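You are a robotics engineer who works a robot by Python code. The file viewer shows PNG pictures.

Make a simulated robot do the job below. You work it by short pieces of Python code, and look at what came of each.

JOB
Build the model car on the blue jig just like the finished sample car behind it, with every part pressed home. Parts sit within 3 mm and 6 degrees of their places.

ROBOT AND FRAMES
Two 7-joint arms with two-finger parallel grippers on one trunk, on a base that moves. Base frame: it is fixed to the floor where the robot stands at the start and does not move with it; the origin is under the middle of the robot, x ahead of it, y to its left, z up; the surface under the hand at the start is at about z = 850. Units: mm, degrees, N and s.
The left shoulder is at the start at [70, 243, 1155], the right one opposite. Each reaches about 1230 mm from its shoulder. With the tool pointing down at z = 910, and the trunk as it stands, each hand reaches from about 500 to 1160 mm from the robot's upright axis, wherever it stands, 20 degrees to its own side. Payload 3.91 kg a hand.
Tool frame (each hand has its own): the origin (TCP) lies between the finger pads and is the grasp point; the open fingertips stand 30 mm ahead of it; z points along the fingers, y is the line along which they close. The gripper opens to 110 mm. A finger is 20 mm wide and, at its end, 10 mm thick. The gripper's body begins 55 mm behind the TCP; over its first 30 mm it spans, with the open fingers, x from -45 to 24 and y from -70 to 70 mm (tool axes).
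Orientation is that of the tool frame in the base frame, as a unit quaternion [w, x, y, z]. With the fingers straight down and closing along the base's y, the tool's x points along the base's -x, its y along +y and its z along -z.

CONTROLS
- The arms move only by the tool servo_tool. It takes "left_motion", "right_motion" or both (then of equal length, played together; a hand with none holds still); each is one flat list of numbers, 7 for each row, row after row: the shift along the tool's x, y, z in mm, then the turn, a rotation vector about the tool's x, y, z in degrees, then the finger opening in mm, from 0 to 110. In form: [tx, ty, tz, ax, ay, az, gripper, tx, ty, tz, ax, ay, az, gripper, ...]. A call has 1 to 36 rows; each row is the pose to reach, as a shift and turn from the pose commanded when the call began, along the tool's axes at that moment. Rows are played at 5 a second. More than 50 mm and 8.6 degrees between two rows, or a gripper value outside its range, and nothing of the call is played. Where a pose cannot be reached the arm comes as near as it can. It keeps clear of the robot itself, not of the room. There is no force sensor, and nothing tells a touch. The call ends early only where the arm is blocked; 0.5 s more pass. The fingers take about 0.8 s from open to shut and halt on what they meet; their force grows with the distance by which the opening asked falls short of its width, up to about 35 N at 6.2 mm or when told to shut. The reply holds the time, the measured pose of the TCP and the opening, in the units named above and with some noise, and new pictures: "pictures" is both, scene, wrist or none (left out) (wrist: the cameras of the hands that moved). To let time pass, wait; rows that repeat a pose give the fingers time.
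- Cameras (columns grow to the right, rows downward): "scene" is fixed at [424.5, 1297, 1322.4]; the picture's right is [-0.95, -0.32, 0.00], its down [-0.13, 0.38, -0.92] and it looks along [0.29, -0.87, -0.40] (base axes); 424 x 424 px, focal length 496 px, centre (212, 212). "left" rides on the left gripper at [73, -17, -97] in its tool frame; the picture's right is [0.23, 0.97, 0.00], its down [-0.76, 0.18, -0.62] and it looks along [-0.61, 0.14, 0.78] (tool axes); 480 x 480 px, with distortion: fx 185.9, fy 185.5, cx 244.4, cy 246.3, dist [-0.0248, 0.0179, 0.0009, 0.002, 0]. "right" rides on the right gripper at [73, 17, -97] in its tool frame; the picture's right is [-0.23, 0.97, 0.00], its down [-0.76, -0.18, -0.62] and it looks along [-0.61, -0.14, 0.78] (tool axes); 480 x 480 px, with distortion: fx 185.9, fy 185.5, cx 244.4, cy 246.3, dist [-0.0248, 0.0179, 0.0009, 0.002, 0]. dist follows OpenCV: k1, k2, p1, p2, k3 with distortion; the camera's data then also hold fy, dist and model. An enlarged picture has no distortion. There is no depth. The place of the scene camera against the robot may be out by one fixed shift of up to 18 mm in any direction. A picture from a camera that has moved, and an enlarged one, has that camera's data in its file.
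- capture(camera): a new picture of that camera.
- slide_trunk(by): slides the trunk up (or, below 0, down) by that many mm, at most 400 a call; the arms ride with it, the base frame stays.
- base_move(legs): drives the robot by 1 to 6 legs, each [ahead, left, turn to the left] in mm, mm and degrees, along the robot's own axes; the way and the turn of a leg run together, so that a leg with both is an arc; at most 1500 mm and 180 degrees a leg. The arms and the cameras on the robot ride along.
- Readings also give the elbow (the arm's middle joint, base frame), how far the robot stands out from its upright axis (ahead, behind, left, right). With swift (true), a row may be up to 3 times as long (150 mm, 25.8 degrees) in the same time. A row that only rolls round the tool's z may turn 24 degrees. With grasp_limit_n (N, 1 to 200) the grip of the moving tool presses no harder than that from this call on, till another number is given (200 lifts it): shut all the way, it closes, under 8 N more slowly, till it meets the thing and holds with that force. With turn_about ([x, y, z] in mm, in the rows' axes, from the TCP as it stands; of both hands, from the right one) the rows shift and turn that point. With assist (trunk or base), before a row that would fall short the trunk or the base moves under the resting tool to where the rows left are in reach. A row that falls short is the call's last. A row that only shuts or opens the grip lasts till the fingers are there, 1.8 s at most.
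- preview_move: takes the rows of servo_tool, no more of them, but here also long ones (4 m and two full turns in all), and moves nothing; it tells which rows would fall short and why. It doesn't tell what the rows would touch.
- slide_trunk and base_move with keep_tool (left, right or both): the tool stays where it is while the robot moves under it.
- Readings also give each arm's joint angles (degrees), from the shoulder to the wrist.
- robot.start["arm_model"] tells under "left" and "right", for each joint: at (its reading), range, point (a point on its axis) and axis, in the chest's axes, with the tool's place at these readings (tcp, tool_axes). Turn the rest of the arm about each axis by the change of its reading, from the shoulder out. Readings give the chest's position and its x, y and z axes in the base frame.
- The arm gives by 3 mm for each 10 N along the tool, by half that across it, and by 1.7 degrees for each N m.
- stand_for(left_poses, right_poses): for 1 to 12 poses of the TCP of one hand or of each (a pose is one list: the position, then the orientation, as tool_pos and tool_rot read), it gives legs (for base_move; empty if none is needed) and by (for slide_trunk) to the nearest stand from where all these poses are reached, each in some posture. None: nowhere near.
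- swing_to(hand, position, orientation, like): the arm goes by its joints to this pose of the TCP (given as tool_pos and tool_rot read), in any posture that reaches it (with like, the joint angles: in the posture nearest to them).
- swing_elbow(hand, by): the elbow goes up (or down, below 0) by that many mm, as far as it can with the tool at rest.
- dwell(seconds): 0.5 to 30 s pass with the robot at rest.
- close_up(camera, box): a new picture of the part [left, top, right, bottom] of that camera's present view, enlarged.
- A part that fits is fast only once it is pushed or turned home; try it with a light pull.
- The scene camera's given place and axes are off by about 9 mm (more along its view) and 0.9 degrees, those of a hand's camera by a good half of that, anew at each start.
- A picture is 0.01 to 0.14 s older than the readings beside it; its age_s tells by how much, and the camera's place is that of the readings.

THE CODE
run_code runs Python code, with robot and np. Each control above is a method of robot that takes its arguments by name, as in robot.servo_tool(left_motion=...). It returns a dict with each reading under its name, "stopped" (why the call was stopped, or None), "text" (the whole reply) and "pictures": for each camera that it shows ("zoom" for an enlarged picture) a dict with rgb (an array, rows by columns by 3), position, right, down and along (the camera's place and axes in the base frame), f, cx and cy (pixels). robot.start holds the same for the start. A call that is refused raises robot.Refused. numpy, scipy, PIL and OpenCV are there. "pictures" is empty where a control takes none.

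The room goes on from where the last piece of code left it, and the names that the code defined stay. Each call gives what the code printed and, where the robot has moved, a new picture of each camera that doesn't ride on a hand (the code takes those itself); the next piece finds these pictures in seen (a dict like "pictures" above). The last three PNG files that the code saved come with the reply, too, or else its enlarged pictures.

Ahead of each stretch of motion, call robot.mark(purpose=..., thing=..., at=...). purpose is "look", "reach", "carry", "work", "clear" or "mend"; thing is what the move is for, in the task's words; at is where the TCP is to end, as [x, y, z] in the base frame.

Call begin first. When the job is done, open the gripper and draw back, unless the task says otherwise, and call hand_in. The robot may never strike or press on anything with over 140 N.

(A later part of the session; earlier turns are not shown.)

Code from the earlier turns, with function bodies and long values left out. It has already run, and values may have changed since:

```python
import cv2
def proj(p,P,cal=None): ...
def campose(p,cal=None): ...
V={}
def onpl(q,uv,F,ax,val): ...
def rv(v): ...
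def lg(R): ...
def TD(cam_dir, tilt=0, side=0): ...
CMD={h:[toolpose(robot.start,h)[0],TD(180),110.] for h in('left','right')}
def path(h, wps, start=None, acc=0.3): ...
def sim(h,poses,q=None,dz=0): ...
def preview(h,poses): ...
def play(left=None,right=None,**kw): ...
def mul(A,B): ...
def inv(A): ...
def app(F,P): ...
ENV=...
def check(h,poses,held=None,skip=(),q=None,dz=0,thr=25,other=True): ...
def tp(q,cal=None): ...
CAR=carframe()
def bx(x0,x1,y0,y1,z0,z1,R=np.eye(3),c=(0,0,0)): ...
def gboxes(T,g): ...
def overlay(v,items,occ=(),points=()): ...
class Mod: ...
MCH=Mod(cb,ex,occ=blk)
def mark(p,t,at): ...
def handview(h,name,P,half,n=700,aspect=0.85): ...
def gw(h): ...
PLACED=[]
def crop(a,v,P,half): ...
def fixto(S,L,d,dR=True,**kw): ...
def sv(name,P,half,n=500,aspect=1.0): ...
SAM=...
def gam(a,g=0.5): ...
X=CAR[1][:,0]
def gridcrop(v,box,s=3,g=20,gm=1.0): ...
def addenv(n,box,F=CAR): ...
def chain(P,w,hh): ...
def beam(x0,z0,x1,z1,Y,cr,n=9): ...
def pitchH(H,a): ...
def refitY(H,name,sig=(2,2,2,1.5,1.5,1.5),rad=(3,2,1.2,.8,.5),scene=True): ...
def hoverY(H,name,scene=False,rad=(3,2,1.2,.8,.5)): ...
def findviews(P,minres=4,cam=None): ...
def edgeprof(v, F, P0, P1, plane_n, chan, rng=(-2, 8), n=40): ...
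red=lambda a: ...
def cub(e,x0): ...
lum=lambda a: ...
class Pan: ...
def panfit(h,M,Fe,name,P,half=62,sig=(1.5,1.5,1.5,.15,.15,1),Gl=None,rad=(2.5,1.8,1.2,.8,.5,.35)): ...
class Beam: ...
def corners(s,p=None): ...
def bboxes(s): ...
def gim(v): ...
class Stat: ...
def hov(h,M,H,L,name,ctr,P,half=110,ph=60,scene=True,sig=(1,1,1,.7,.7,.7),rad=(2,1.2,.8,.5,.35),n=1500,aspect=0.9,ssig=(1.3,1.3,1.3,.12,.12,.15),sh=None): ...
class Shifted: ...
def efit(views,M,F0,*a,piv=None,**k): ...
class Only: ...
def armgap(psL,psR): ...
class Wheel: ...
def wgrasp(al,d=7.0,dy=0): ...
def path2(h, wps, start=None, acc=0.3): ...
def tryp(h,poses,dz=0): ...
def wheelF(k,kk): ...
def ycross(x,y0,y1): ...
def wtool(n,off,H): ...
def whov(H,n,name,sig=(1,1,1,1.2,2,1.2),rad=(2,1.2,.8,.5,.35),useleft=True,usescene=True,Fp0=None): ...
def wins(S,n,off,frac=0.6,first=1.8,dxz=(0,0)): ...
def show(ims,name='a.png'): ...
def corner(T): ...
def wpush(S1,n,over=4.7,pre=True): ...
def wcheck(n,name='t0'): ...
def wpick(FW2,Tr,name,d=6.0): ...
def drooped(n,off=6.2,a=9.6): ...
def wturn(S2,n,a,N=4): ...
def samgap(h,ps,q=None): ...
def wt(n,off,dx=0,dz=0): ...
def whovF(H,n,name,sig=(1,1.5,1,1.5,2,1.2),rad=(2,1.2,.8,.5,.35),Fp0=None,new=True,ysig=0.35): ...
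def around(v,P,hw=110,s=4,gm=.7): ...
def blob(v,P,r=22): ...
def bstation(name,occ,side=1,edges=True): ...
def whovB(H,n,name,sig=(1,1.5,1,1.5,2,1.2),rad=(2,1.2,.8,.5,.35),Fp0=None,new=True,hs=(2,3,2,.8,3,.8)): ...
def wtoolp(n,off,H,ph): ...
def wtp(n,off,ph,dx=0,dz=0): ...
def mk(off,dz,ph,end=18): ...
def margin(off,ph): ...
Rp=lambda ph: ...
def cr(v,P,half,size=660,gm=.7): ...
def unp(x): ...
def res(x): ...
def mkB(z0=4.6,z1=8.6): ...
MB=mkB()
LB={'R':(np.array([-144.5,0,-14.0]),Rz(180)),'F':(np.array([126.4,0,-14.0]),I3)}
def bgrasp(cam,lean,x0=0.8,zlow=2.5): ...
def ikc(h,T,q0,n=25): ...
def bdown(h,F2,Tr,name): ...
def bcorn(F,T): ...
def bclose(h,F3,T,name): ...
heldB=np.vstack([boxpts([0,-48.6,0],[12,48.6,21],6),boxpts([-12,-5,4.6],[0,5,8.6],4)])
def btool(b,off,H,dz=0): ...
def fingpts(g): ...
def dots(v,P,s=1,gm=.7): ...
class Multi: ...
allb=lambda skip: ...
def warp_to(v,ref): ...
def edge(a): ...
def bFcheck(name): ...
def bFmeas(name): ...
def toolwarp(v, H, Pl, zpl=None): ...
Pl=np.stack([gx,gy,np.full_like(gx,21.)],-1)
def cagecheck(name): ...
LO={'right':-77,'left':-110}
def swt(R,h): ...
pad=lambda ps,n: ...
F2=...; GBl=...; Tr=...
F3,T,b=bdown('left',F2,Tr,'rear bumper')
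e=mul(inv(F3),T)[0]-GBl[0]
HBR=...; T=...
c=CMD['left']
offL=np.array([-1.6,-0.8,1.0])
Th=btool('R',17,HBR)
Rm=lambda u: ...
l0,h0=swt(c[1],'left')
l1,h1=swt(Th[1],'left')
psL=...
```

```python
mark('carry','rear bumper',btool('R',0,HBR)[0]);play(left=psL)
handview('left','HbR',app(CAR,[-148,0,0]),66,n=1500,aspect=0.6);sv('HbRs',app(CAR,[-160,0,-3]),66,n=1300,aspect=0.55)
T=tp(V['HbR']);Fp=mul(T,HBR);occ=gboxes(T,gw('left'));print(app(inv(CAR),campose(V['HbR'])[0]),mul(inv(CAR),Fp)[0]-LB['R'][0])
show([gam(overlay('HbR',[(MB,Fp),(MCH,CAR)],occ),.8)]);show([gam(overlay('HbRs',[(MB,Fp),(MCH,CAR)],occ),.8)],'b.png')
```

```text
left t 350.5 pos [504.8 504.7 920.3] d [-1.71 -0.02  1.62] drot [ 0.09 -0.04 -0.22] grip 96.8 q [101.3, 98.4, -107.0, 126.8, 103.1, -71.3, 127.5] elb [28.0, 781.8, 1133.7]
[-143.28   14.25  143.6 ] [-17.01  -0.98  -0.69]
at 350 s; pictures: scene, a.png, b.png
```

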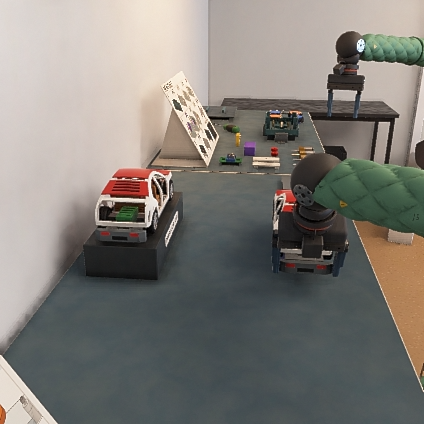

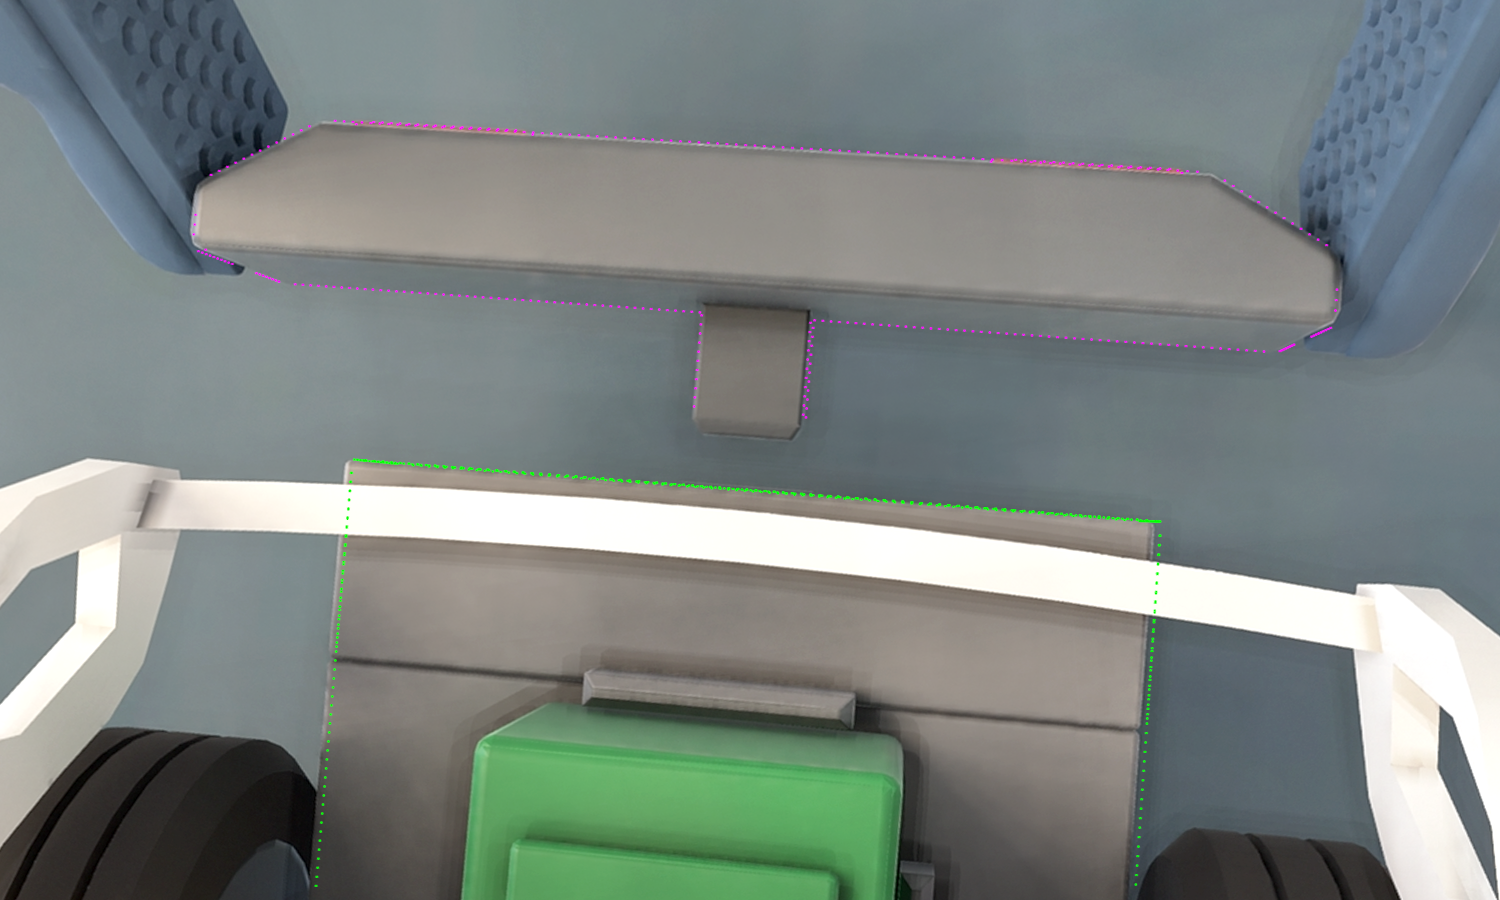

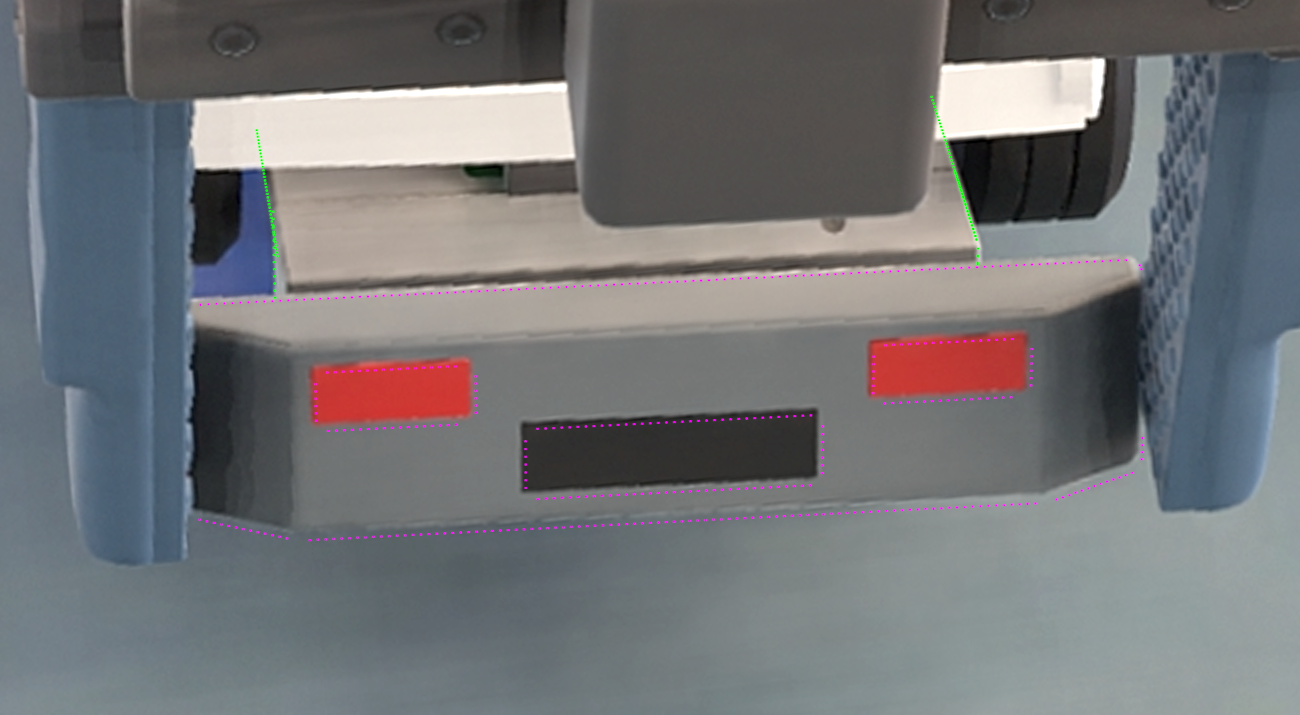

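```python
def bRmeas(name,corners=None):
    T=tp(V[name]);occ=gboxes(T,gw('left'));Fp=mul(T,HBR)
    blk=Mod([bx(-144.5,-60,-35.8,35.8,-14.3,0)],lines=[],extra=[[(-144.5,-35,0),(-144.5,35,0)],[(-144,35.8,0),(-120,35.8,0)],[(-144,-35.8,0),(-120,-35.8,0)]])
    Fc=efit([name],blk,CAR,occ+MB.at(Fp)+[ENV['cage88']],sig=(2,2,2,.05,.05,.4),axes=CAR[1],rad=(2,1.2,.8,.5,.35))
    Fh=efit([name],MB,Fp,occ+[ENV['cage88']],sig=(1,1,1,.2,.5,.5),axes=CAR[1],piv=[4,0,14]);lh=mul(inv(Fc),Fh);print('hand',lh[0]-LB['R'][0],lg(lh[1]@LB['R'][1].T),'slip',mul(inv(Fp),Fh)[0])
    F0=mul(CAR,(np.array([lh[0][0],-.3,-14.5]),LB['R'][1]))
    Fs=efit([name+'s'],MB,F0,occ,sig=(.01,2,2,.6,.3,.1),axes=CAR[1],rad=(2,1.2,.8,.5,.35));ls=mul(inv(CAR),Fs);print('scene rel. slot',ls[0]-[-144.5,-.3,-14.65],lg(ls[1]@LB['R'][1].T))
    show([gam(overlay(name,[(MB,Fh),(blk,Fc)],occ),.8)[:700,100:1400],gam(overlay(name+'s',[(MB,Fs)],occ),.8)]);return lh,ls
lh,ls=bRmeas('HbR')
```

```text
efit d [ 0.16 -0.1   0.31 -0.    0.    0.21] sd [0.04 0.26 0.24 0.05 0.05 0.11] n [123] med [0.06]
efit d [ 0.18 -0.29 -0.12 -0.01  0.38  0.05] sd [0.12 0.14 0.51 0.2  0.35 0.12] n [287] med [0.11]
hand [-17.08  -0.58  -1.15] [ 0.06  0.23 -0.34] slip [-0.09  0.29 -0.15]
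efit d [ 0.   -0.11  0.59  0.2   0.   -0.  ] sd [0.01 0.13 0.09 0.15 0.28 0.1 ] n [421] med [0.06]
scene rel. slot [-17.08  -0.11   0.74] [ 0.2  0.  -0. ]
at 350 s; pictures: a.png
```

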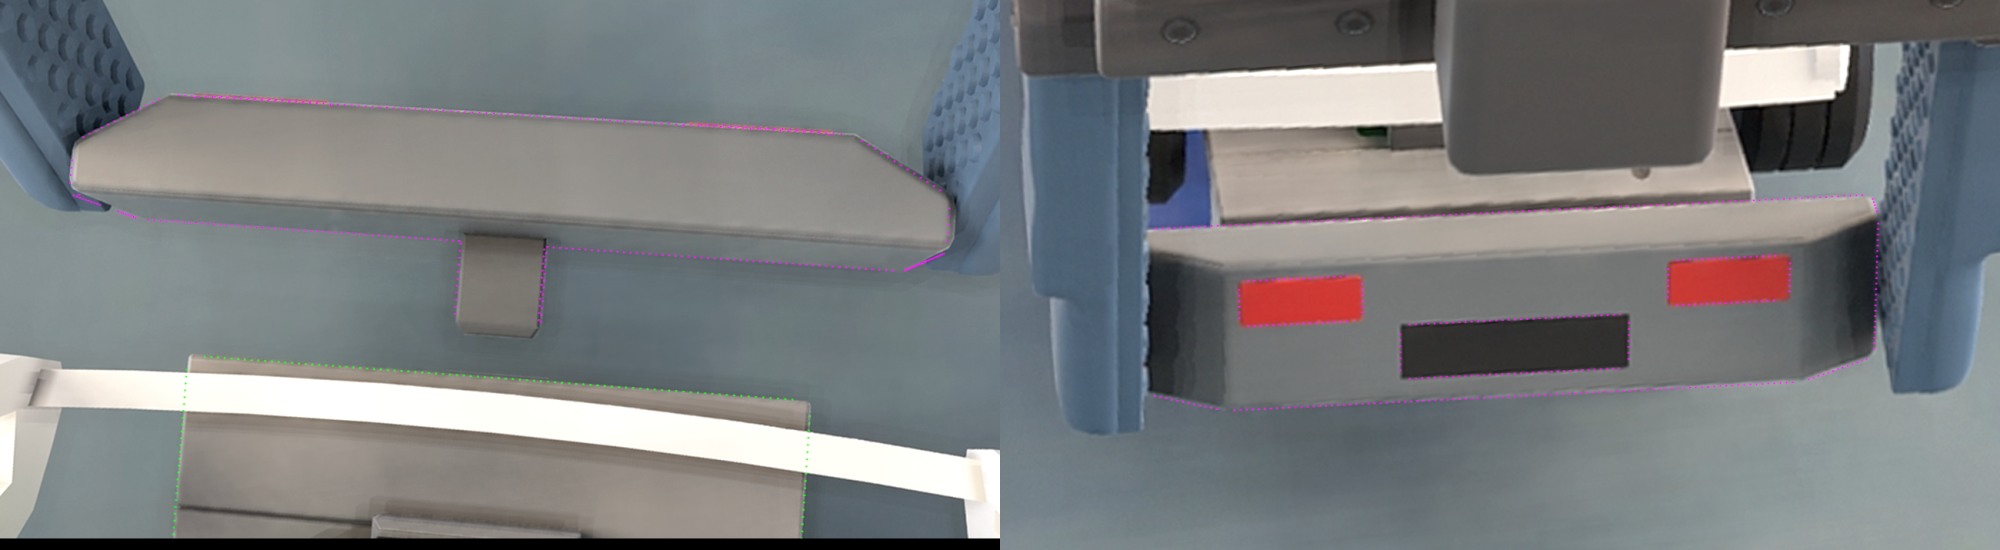

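```python
L=LB['R'];Lp=(L[0]+[-17.08,-0.4,0.15],rv([0.1,0,-0.3])@L[1]);Fp=mul(CAR,Lp)
T=mul(Fp,inv(HBR));S=dict(e=Lp[0]-L[0],H=HBR,T=T,Fp=Fp,Lp=Lp,c=(CMD['left'][0].copy(),CMD['left'][1].copy()));print('off',T[0]-S['c'][0])
ps=path('left',[dict(fixto(S,L,[-13.8,0,0]),v=2.0,r=0.5),dict(fixto(S,L,[-8.0,0,0]),v=2.2)]);print(len(ps))
play(left=ps)
handview('left','HbR2',app(CAR,[-148,0,0]),66,n=1500,aspect=0.6);sv('HbR2s',app(CAR,[-160,0,-3]),66,n=1300,aspect=0.55)
lh,ls=bRmeas('HbR2')
a,b=[gam(toolwarp(v,HBR,Pl),.6) for v in('HbR','HbR2')];g0,g1=[cv2.cvtColor(i,cv2.COLOR_RGB2GRAY) for i in(a,b)]
show([np.vstack([b,np.stack([g0,g1,g1],-1)])],'b.png')
```

```text
off [-1.96 -0.8   1.15]
5
left t 351.9 pos [506.9 495.2 919.8] d [-1.93 -0.73  1.28] drot [-0.08 -0.04  0.04] grip 96.8 q [100.9, 97.6, -106.8, 127.3, 102.7, -70.8, 129.3] elb [38.6, 783.6, 1135.2]
efit d [ 0.13 -1.37  0.85 -0.    0.    0.08] sd [0.29 0.67 0.2  0.05 0.05 0.3 ] n [42] med [0.01]
efit d [ 0.22 -0.14  0.09 -0.01  0.42  0.01] sd [0.13 0.18 0.55 0.2  0.35 0.13] n [260] med [0.1]
hand [-6.49 -0.07 -1.13] [-0.12  0.29  0.19] slip [-0.12  0.14  0.06]
efit d [ 0.    0.22  0.24 -0.18  0.01  0.01] sd [0.01 0.13 0.09 0.15 0.28 0.1 ] n [412] med [0.06]
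scene rel. slot [-6.49  0.22  0.39] [-0.18  0.01  0.01]
at 352 s; pictures: scene, a.png, b.png
```

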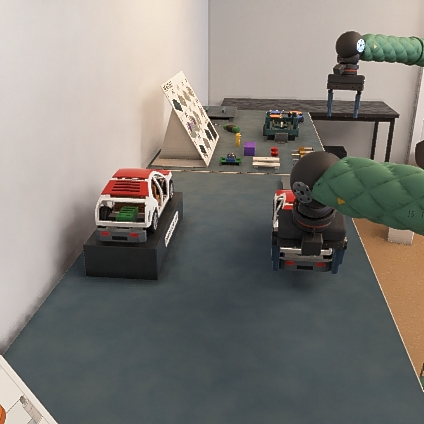

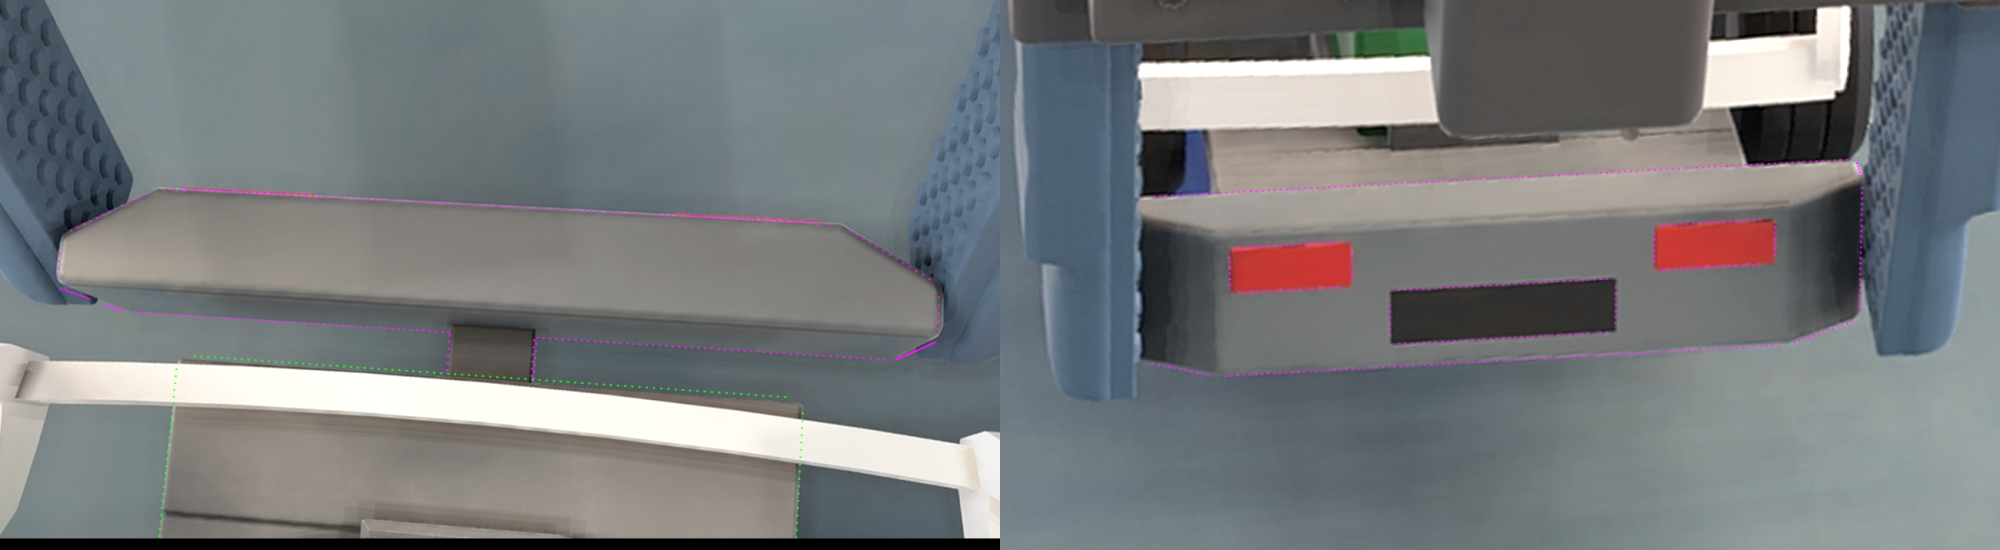

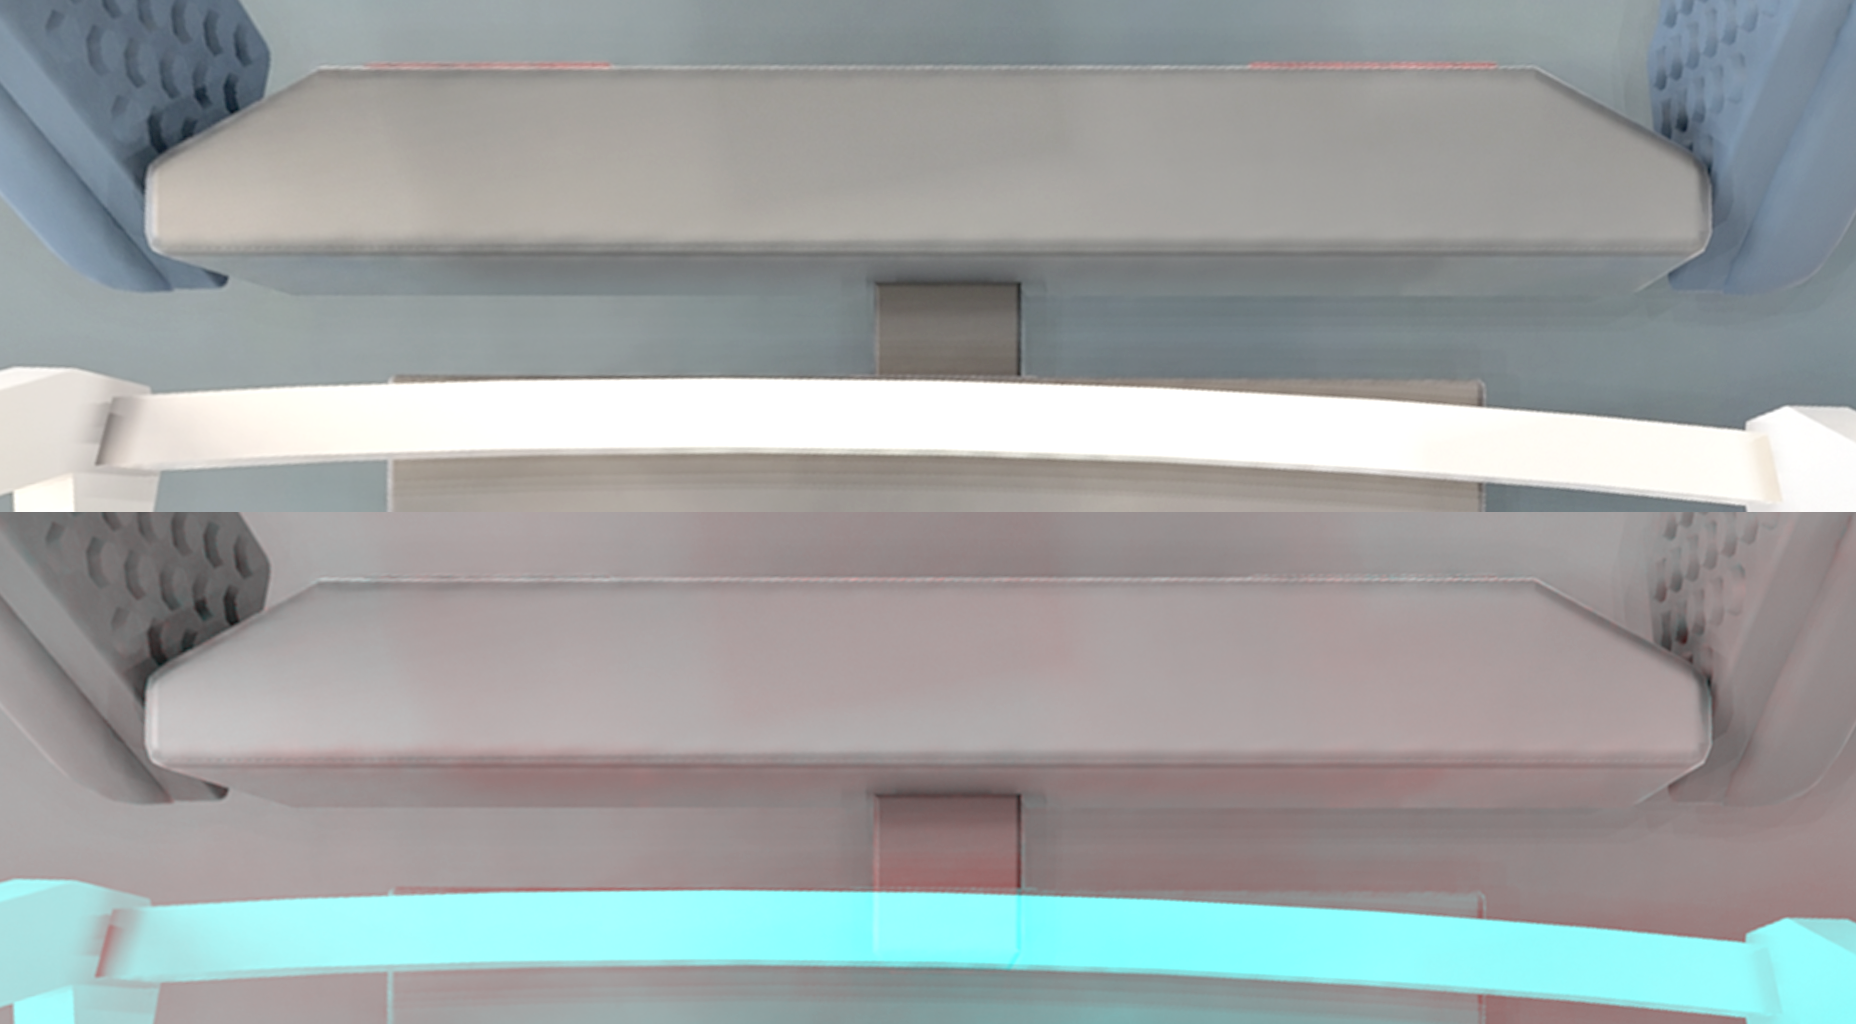

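```python
c=CMD['left'];mark('work','rear bumper',btool('R',0,HBR)[0])
ps=[(c[0]+X*d+[0,0,z],c[1],0) for d,z in((2.3,0),(4.6,0),(6.9,-.1),(9,-.5),(11,-1),(11,-1),(11,-1),(9.2,-.5),(7.5,-.1))]
play(left=ps)
handview('left','HbR3',app(CAR,[-142,0,0]),66,n=1500,aspect=0.6);sv('HbR3s',app(CAR,[-150,0,-3]),66,n=1300,aspect=0.55)
T=tp(V['HbR3']);occ=gboxes(T,gw('left'))
Fs=efit(['HbR3s'],MB,mul(CAR,(np.array([-144.5,-.3,-14.3]),LB['R'][1])),occ,sig=(.01,2,2,.6,.3,.1),axes=CAR[1],rad=(2,1.2,.8,.5,.35));print(mul(inv(CAR),Fs)[0])
b=gam(toolwarp('HbR3',HBR,Pl),.6);g1=cv2.cvtColor(b,cv2.COLOR_RGB2GRAY)
show([np.vstack([b,np.stack([g0,g1,g1],-1)])],'b.png');show([gam(V['HbR3']['rgb'],.8)])
```

```text
left t 354.0 pos [508.5 488.1 919.3] d [-1.97 -0.51  0.88] drot [ 0.48  0.23 -0.17] grip 96.8 q [100.5, 96.9, -106.4, 127.7, 102.3, -70.8, 130.3] elb [45.1, 782.6, 1135.4]
efit d [ 0.    0.09  0.   -0.21  0.03  0.  ] sd [0.01 0.13 0.09 0.15 0.28 0.1 ] n [425] med [0.06]
[-144.5    -0.21  -14.3 ]
at 354 s; pictures: scene, b.png, a.png
```

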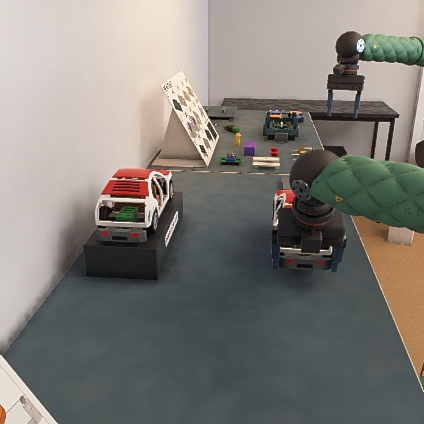

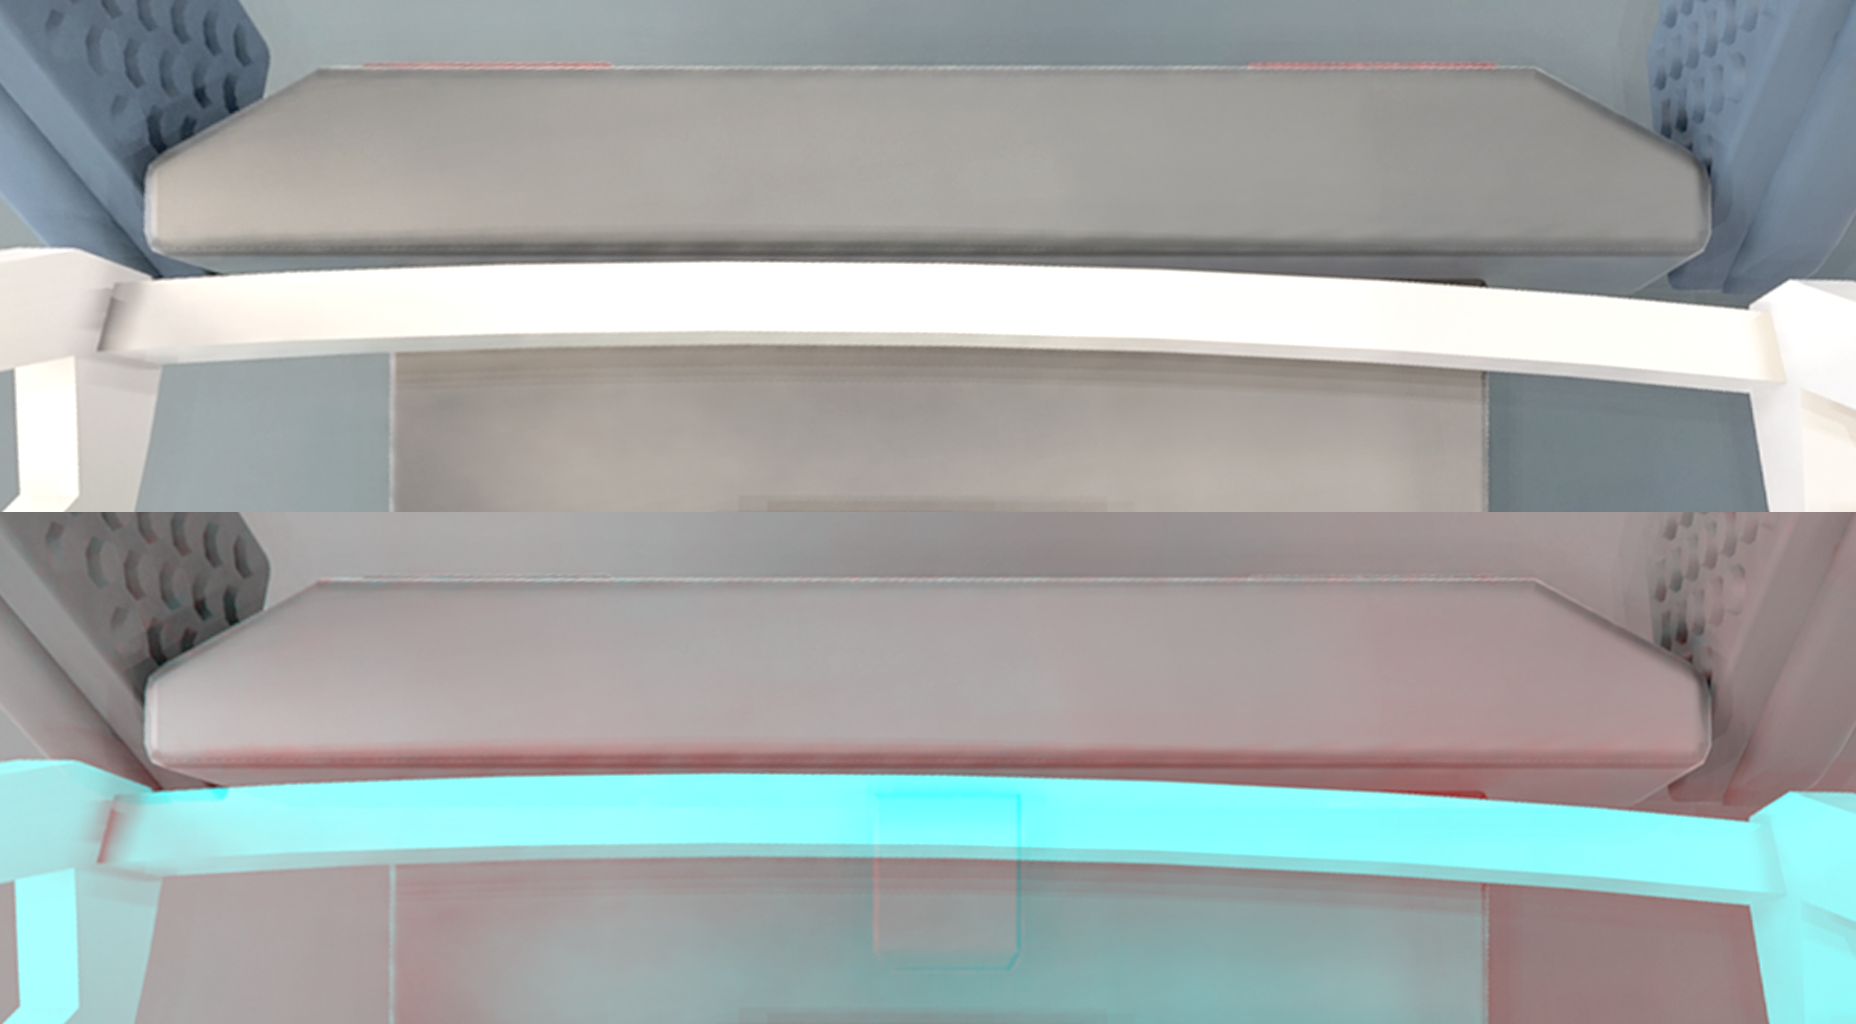

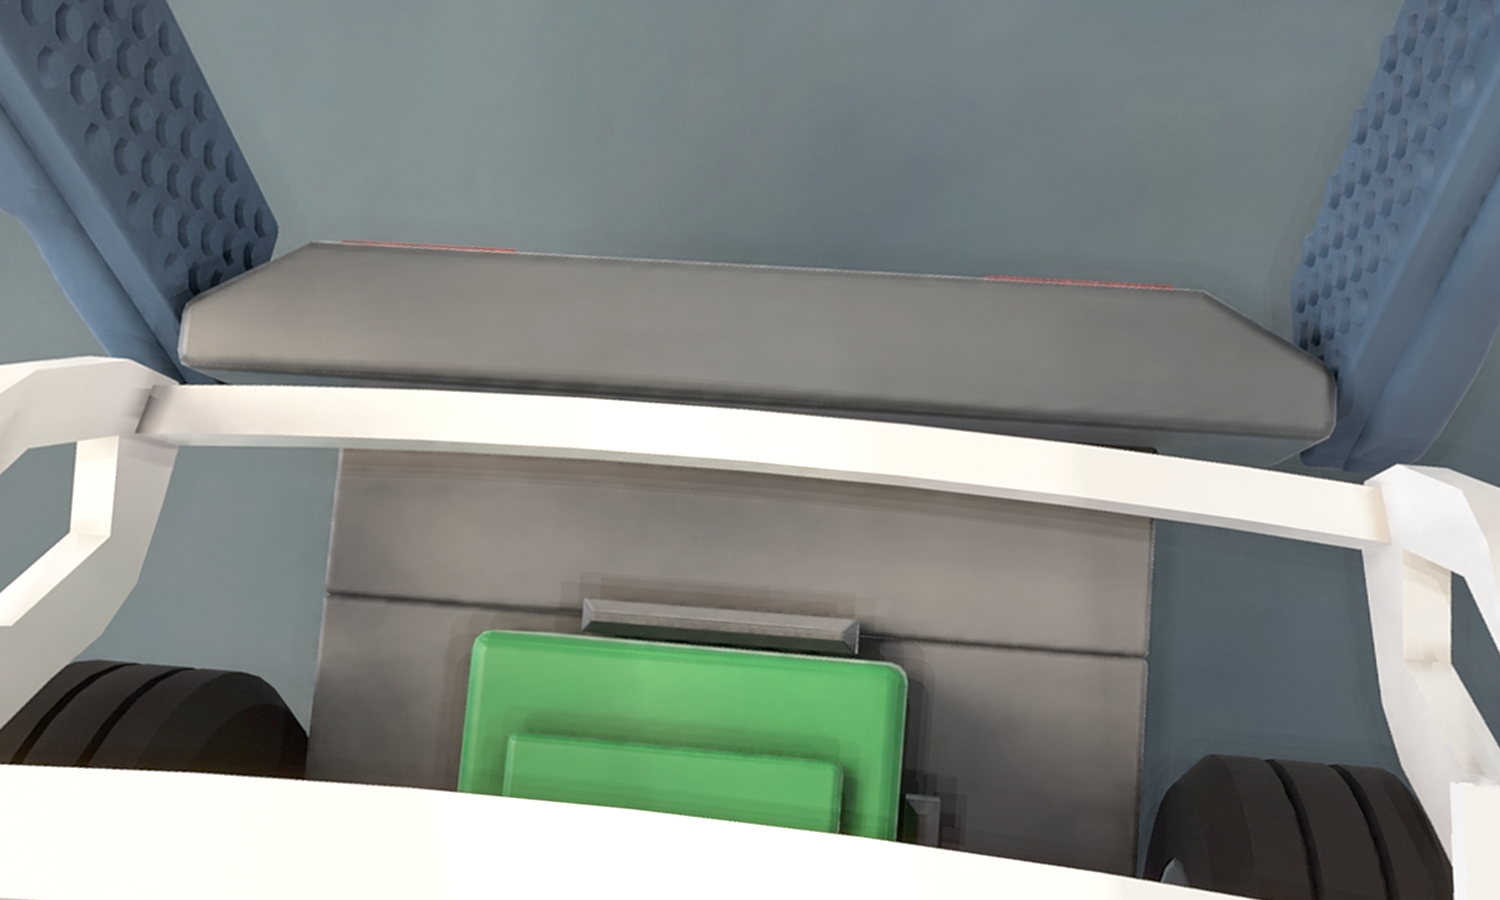

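```python
seam=Mod([],lines=[],extra=[[(-126.4,17,0),(-126.4,34,0)],[(-126.4,-34,0),(-126.4,-19,0)]])
def seamz(v,F,z0):
    q=V[v];g=cv2.GaussianBlur(q['rgb'].astype(np.float32).mean(2),(0,0),1);o=[]
    for ys in(np.arange(18,33,.25),np.arange(-33,-21,.25)):
        zs=np.arange(-1.6,1.6,.05)+z0;pr=[]
        for z in zs:
            u=proj(q,app(F,np.c_[np.full_like(ys,-126.4),ys,np.full_like(ys,z)])).astype(np.float32)-.5;pr.append(cv2.remap(g,u[None,:,0],u[None,:,1],cv2.INTER_LINEAR).mean())
        pr=np.array(pr);pr=pr-np.polyval(np.polyfit(zs,pr,1),zs);o.append(round(zs[pr.argmin()],2))
    return o
print('jig',seamz('SslR',CAR,-.3),'sample',seamz('SsamR2',SAM,-.8))
show([cr('R0b',app(SAM,[126,0,3]),50,950,.8),cr('R0fp',app(SAM,[126,0,3]),50,950,.8)])
```

```text
jig [np.float64(-0.2), np.float64(-0.2)] sample [np.float64(-1.05), np.float64(-1.05)]
at 354 s; pictures: a.png
```

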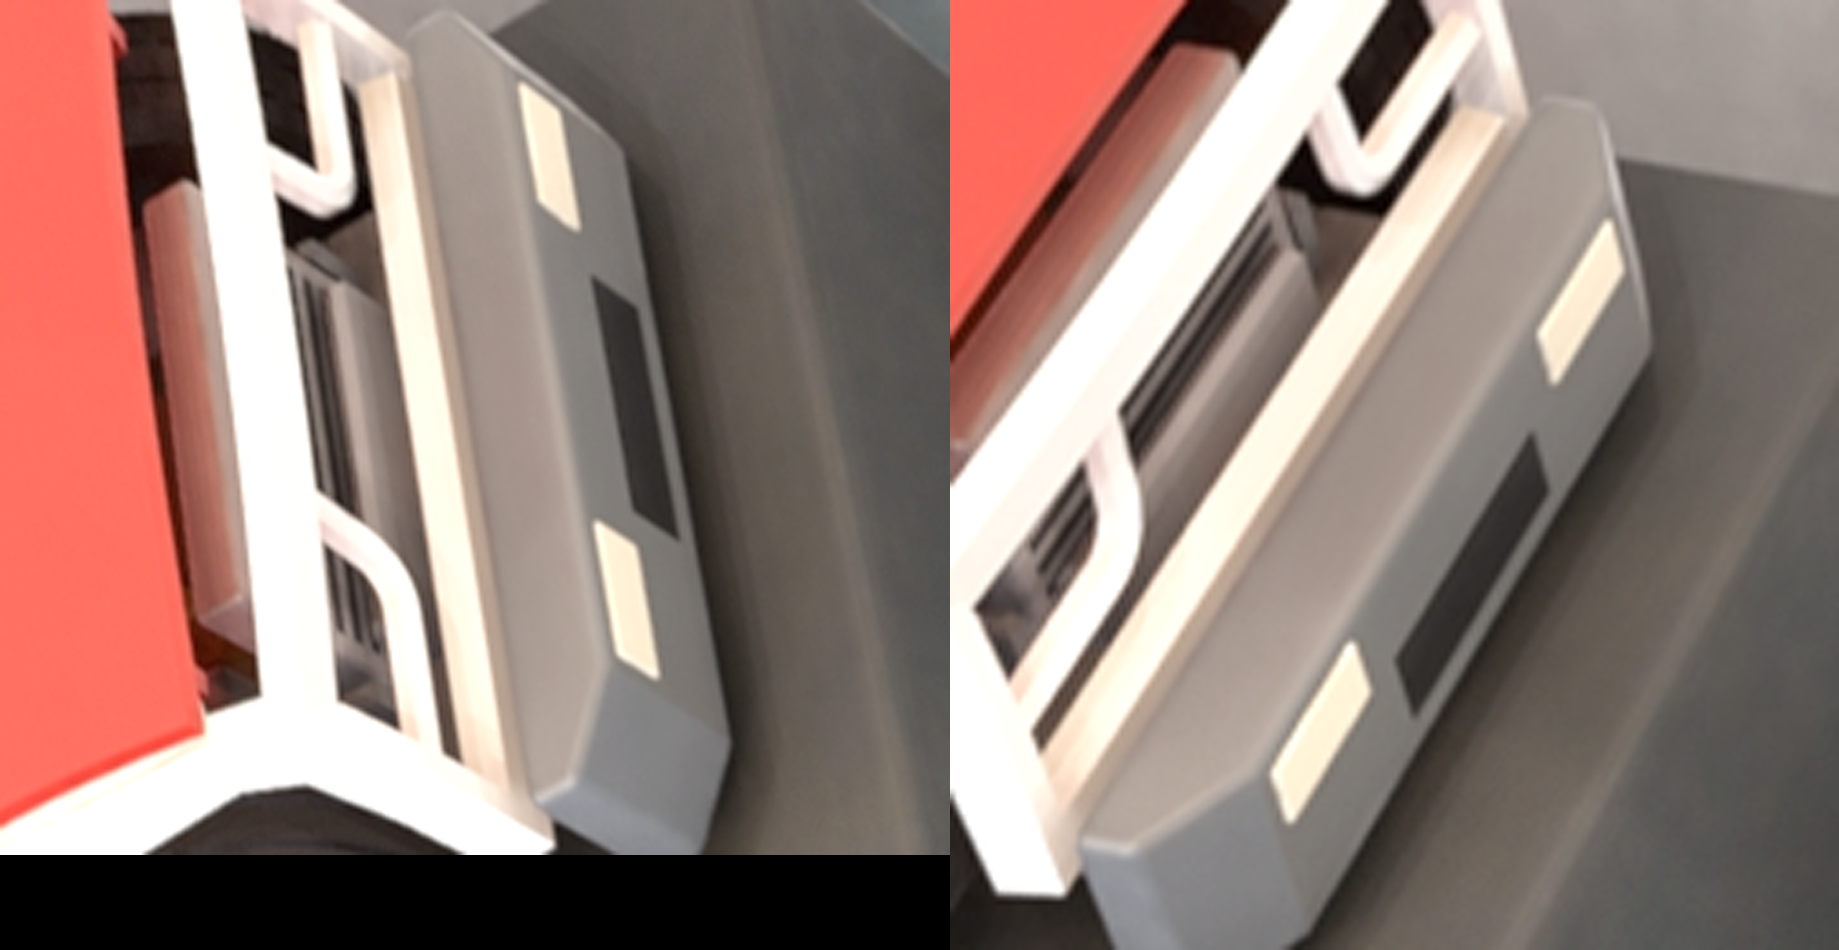

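```python
PLACED.append((MB,LB['R']));Fp=mul(CAR,LB['R']);ENV['bRP']=(app(Fp,[6,0,10.5]),Fp[1],np.array([6,48.6,10.5]))
handview('left','HbR4',app(CAR,[-130,0,15]),78,n=1900,aspect=0.35)
a=gridcrop('HbR4',[0,0,1900,665],1,50,1.3)
show([a]);show([gridcrop('Scar3',[230,1050,480,1500],2,20,1.5),gridcrop('Scar3',[1200,1050,1450,1500],2,20,1.5),gam(crop(V['Hfr4']['rgb'],'Hfr4',app(CAR,[-120,52,20]),45),.9)],'b.png')
print(app(inv(CAR),campose(V['HbR4'])[0]),bcorn(CAR,tp(V['HbR4'])))
```

```text
[-125.66   15.31  144.34] [array([-144.12,   -0.78,   -5.03]), array([-162.58,   -0.77,  -12.74])]
at 354 s; pictures: a.png, b.png
```

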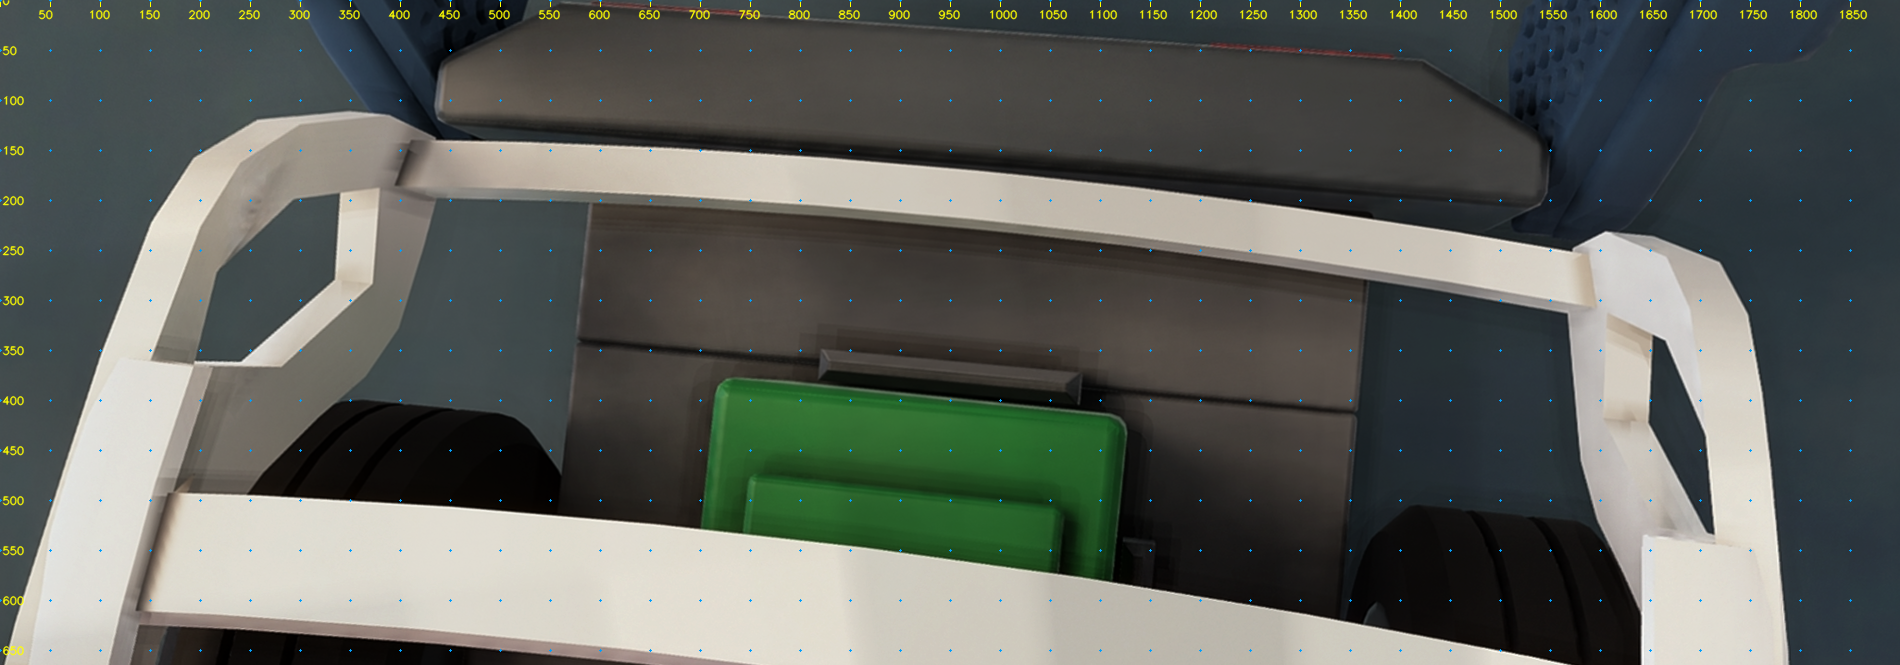

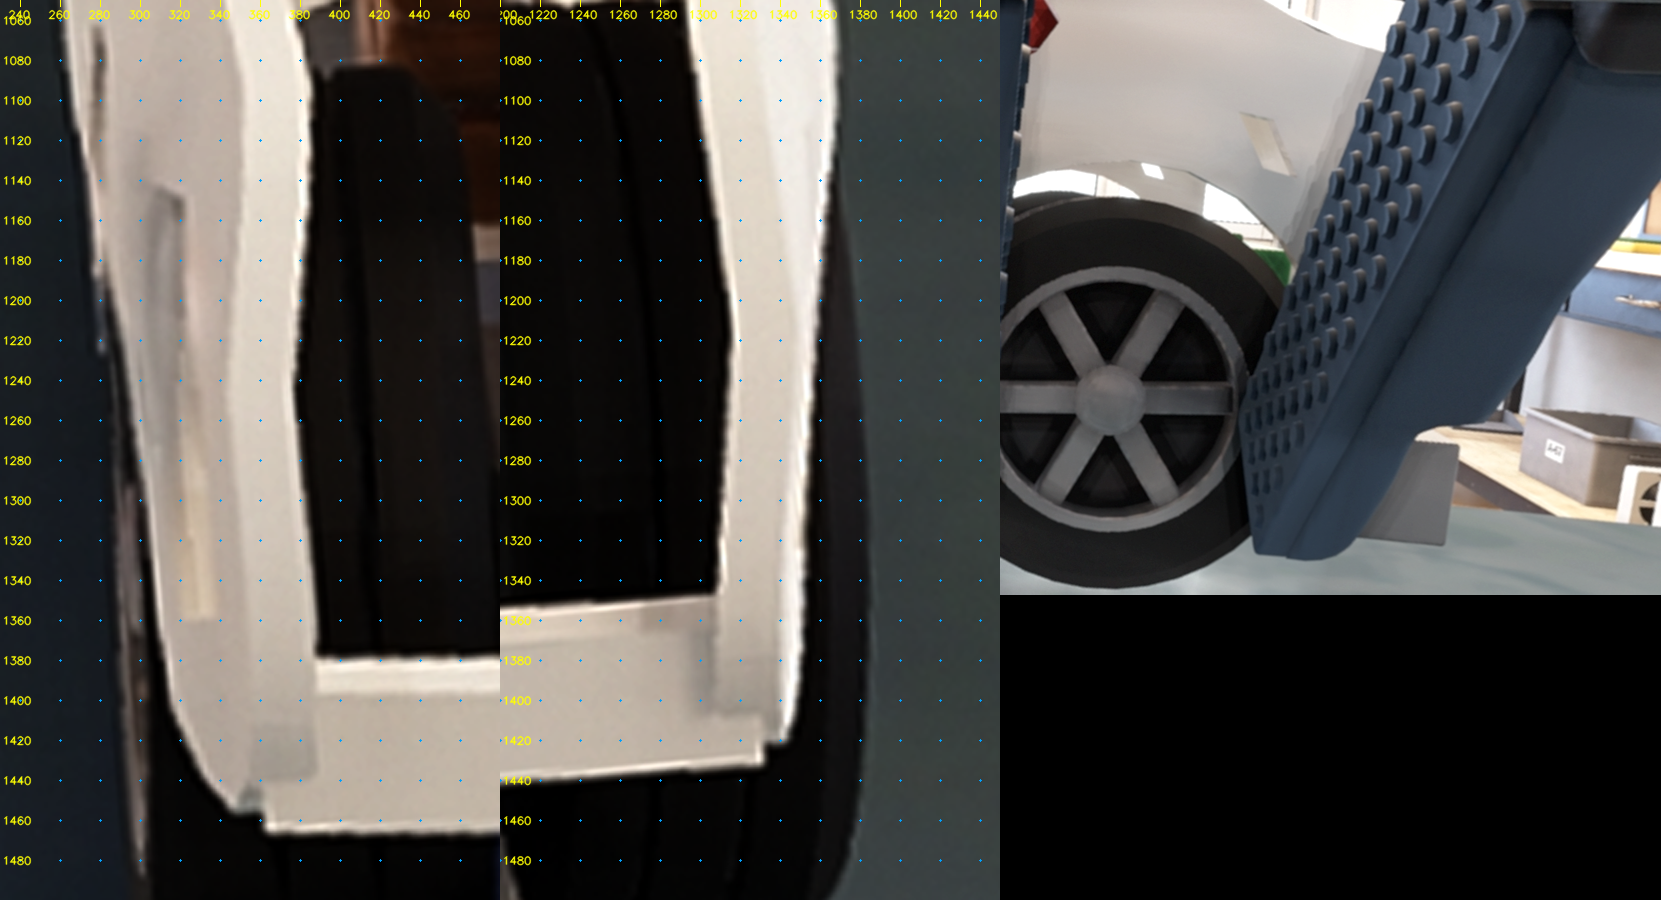

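```python
for nm,uv,xx in(('far corner',(347,1440),-141),('near corner',(1340,1412),-142.5),('far side',(318,1405),-126),('far inner',(389,1380),-139),('near inner',(1308,1347),-141)):print(nm,onpl(V['Scar3'],uv,CAR,0,xx))
for uv,z in(((1605,231),21),((1650,236),28),((1720,262),40),((1748,315),44),((1573,248),12),((1582,462),10),((437,137),12),((398,330),10)):print(uv,onpl(V['HbR4'],uv,CAR,2,z))
print([onpl(V['HbR4'],uv,CAR,2,0) for uv in((577,342),(1357,413))])
for nm,uv in(('far inner',(1125-950,150)),('far inner b',(1122-950,128)),('near inner',(1779-950,205))):print('sample',nm,onpl(V['SsamR2'],uv,SAM,0,-140))
```

```text
far corner [-141.     53.09   14.88]
near corner [-142.5   -47.74   14.12]
far side [-126.     55.31   11.59]
far inner [-139.     48.66   20.42]
near inner [-141.    -44.53   20.86]
(1605, 231) [-141.75   49.22   21.  ]
(1650, 236) [-140.73   50.36   28.  ]
(1720, 262) [-137.88   51.07   40.  ]
(1748, 315) [-134.35   51.54   44.  ]
(1573, 248) [-141.35   49.33   12.  ]
(1582, 462) [-124.25   51.89   10.  ]
(437, 137) [-143.19  -47.09   12.  ]
(398, 330) [-126.03  -49.78   10.  ]
[array([-126.49,  -36.9 ,    0.  ]), array([-126.59,   35.13,    0.  ])]
sample far inner [-140.     44.57   16.36]
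sample far inner b [-140.     44.93   19.47]
sample near inner [-140.    -44.69   19.59]
at 354 s; pictures: none, as the robot has not moved
```

```python
c=CMD['left'];Yc_=CAR[1][:,1];P=lambda x,y,z:c[0]+X*x+Yc_*y+[0,0,z]
ps=[(c[0],c[1],110)]+path('left',[dict(p=P(-2.5,2.4,13),v=8,r=5),dict(p=P(7.5,3.0,22),v=6,r=1.5),dict(p=P(7.5,-2.9,22),v=1.6)],start=(c[0],c[1],110))
print(len(ps),preview('left',ps))
mark('mend','body cage',ps[-1][0]);play(left=ps)
def tailmeas(name):
    handview('left',name,app(CAR,[-130,0,15]),78,n=1900,aspect=0.35);sv(name+'s',app(CAR,[-140,0,10]),70,n=1400,aspect=0.4)
    print(bcorn(CAR,tp(V[name])));show([gridcrop(name,[0,0,1900,665],1,50,1.3)]);show([gridcrop(name+'s',[0,0,1400,560],1.35,40,1.2)],'b.png')
tailmeas('HbR5')
```

```text
9 every row is in reach
left t 356.2 pos [508.8 479.7 942.1] d [-0.48 -0.96  1.68] drot [-0.16  0.03  0.02] grip 110.0 q [101.0, 96.8, -104.2, 128.4, 104.0, -72.3, 131.6] elb [42.0, 783.3, 1136.5]
[array([-137.19,   -2.56,   16.76]), array([-155.58,   -2.58,    8.9 ])]
at 356 s; pictures: scene, a.png, b.png
```

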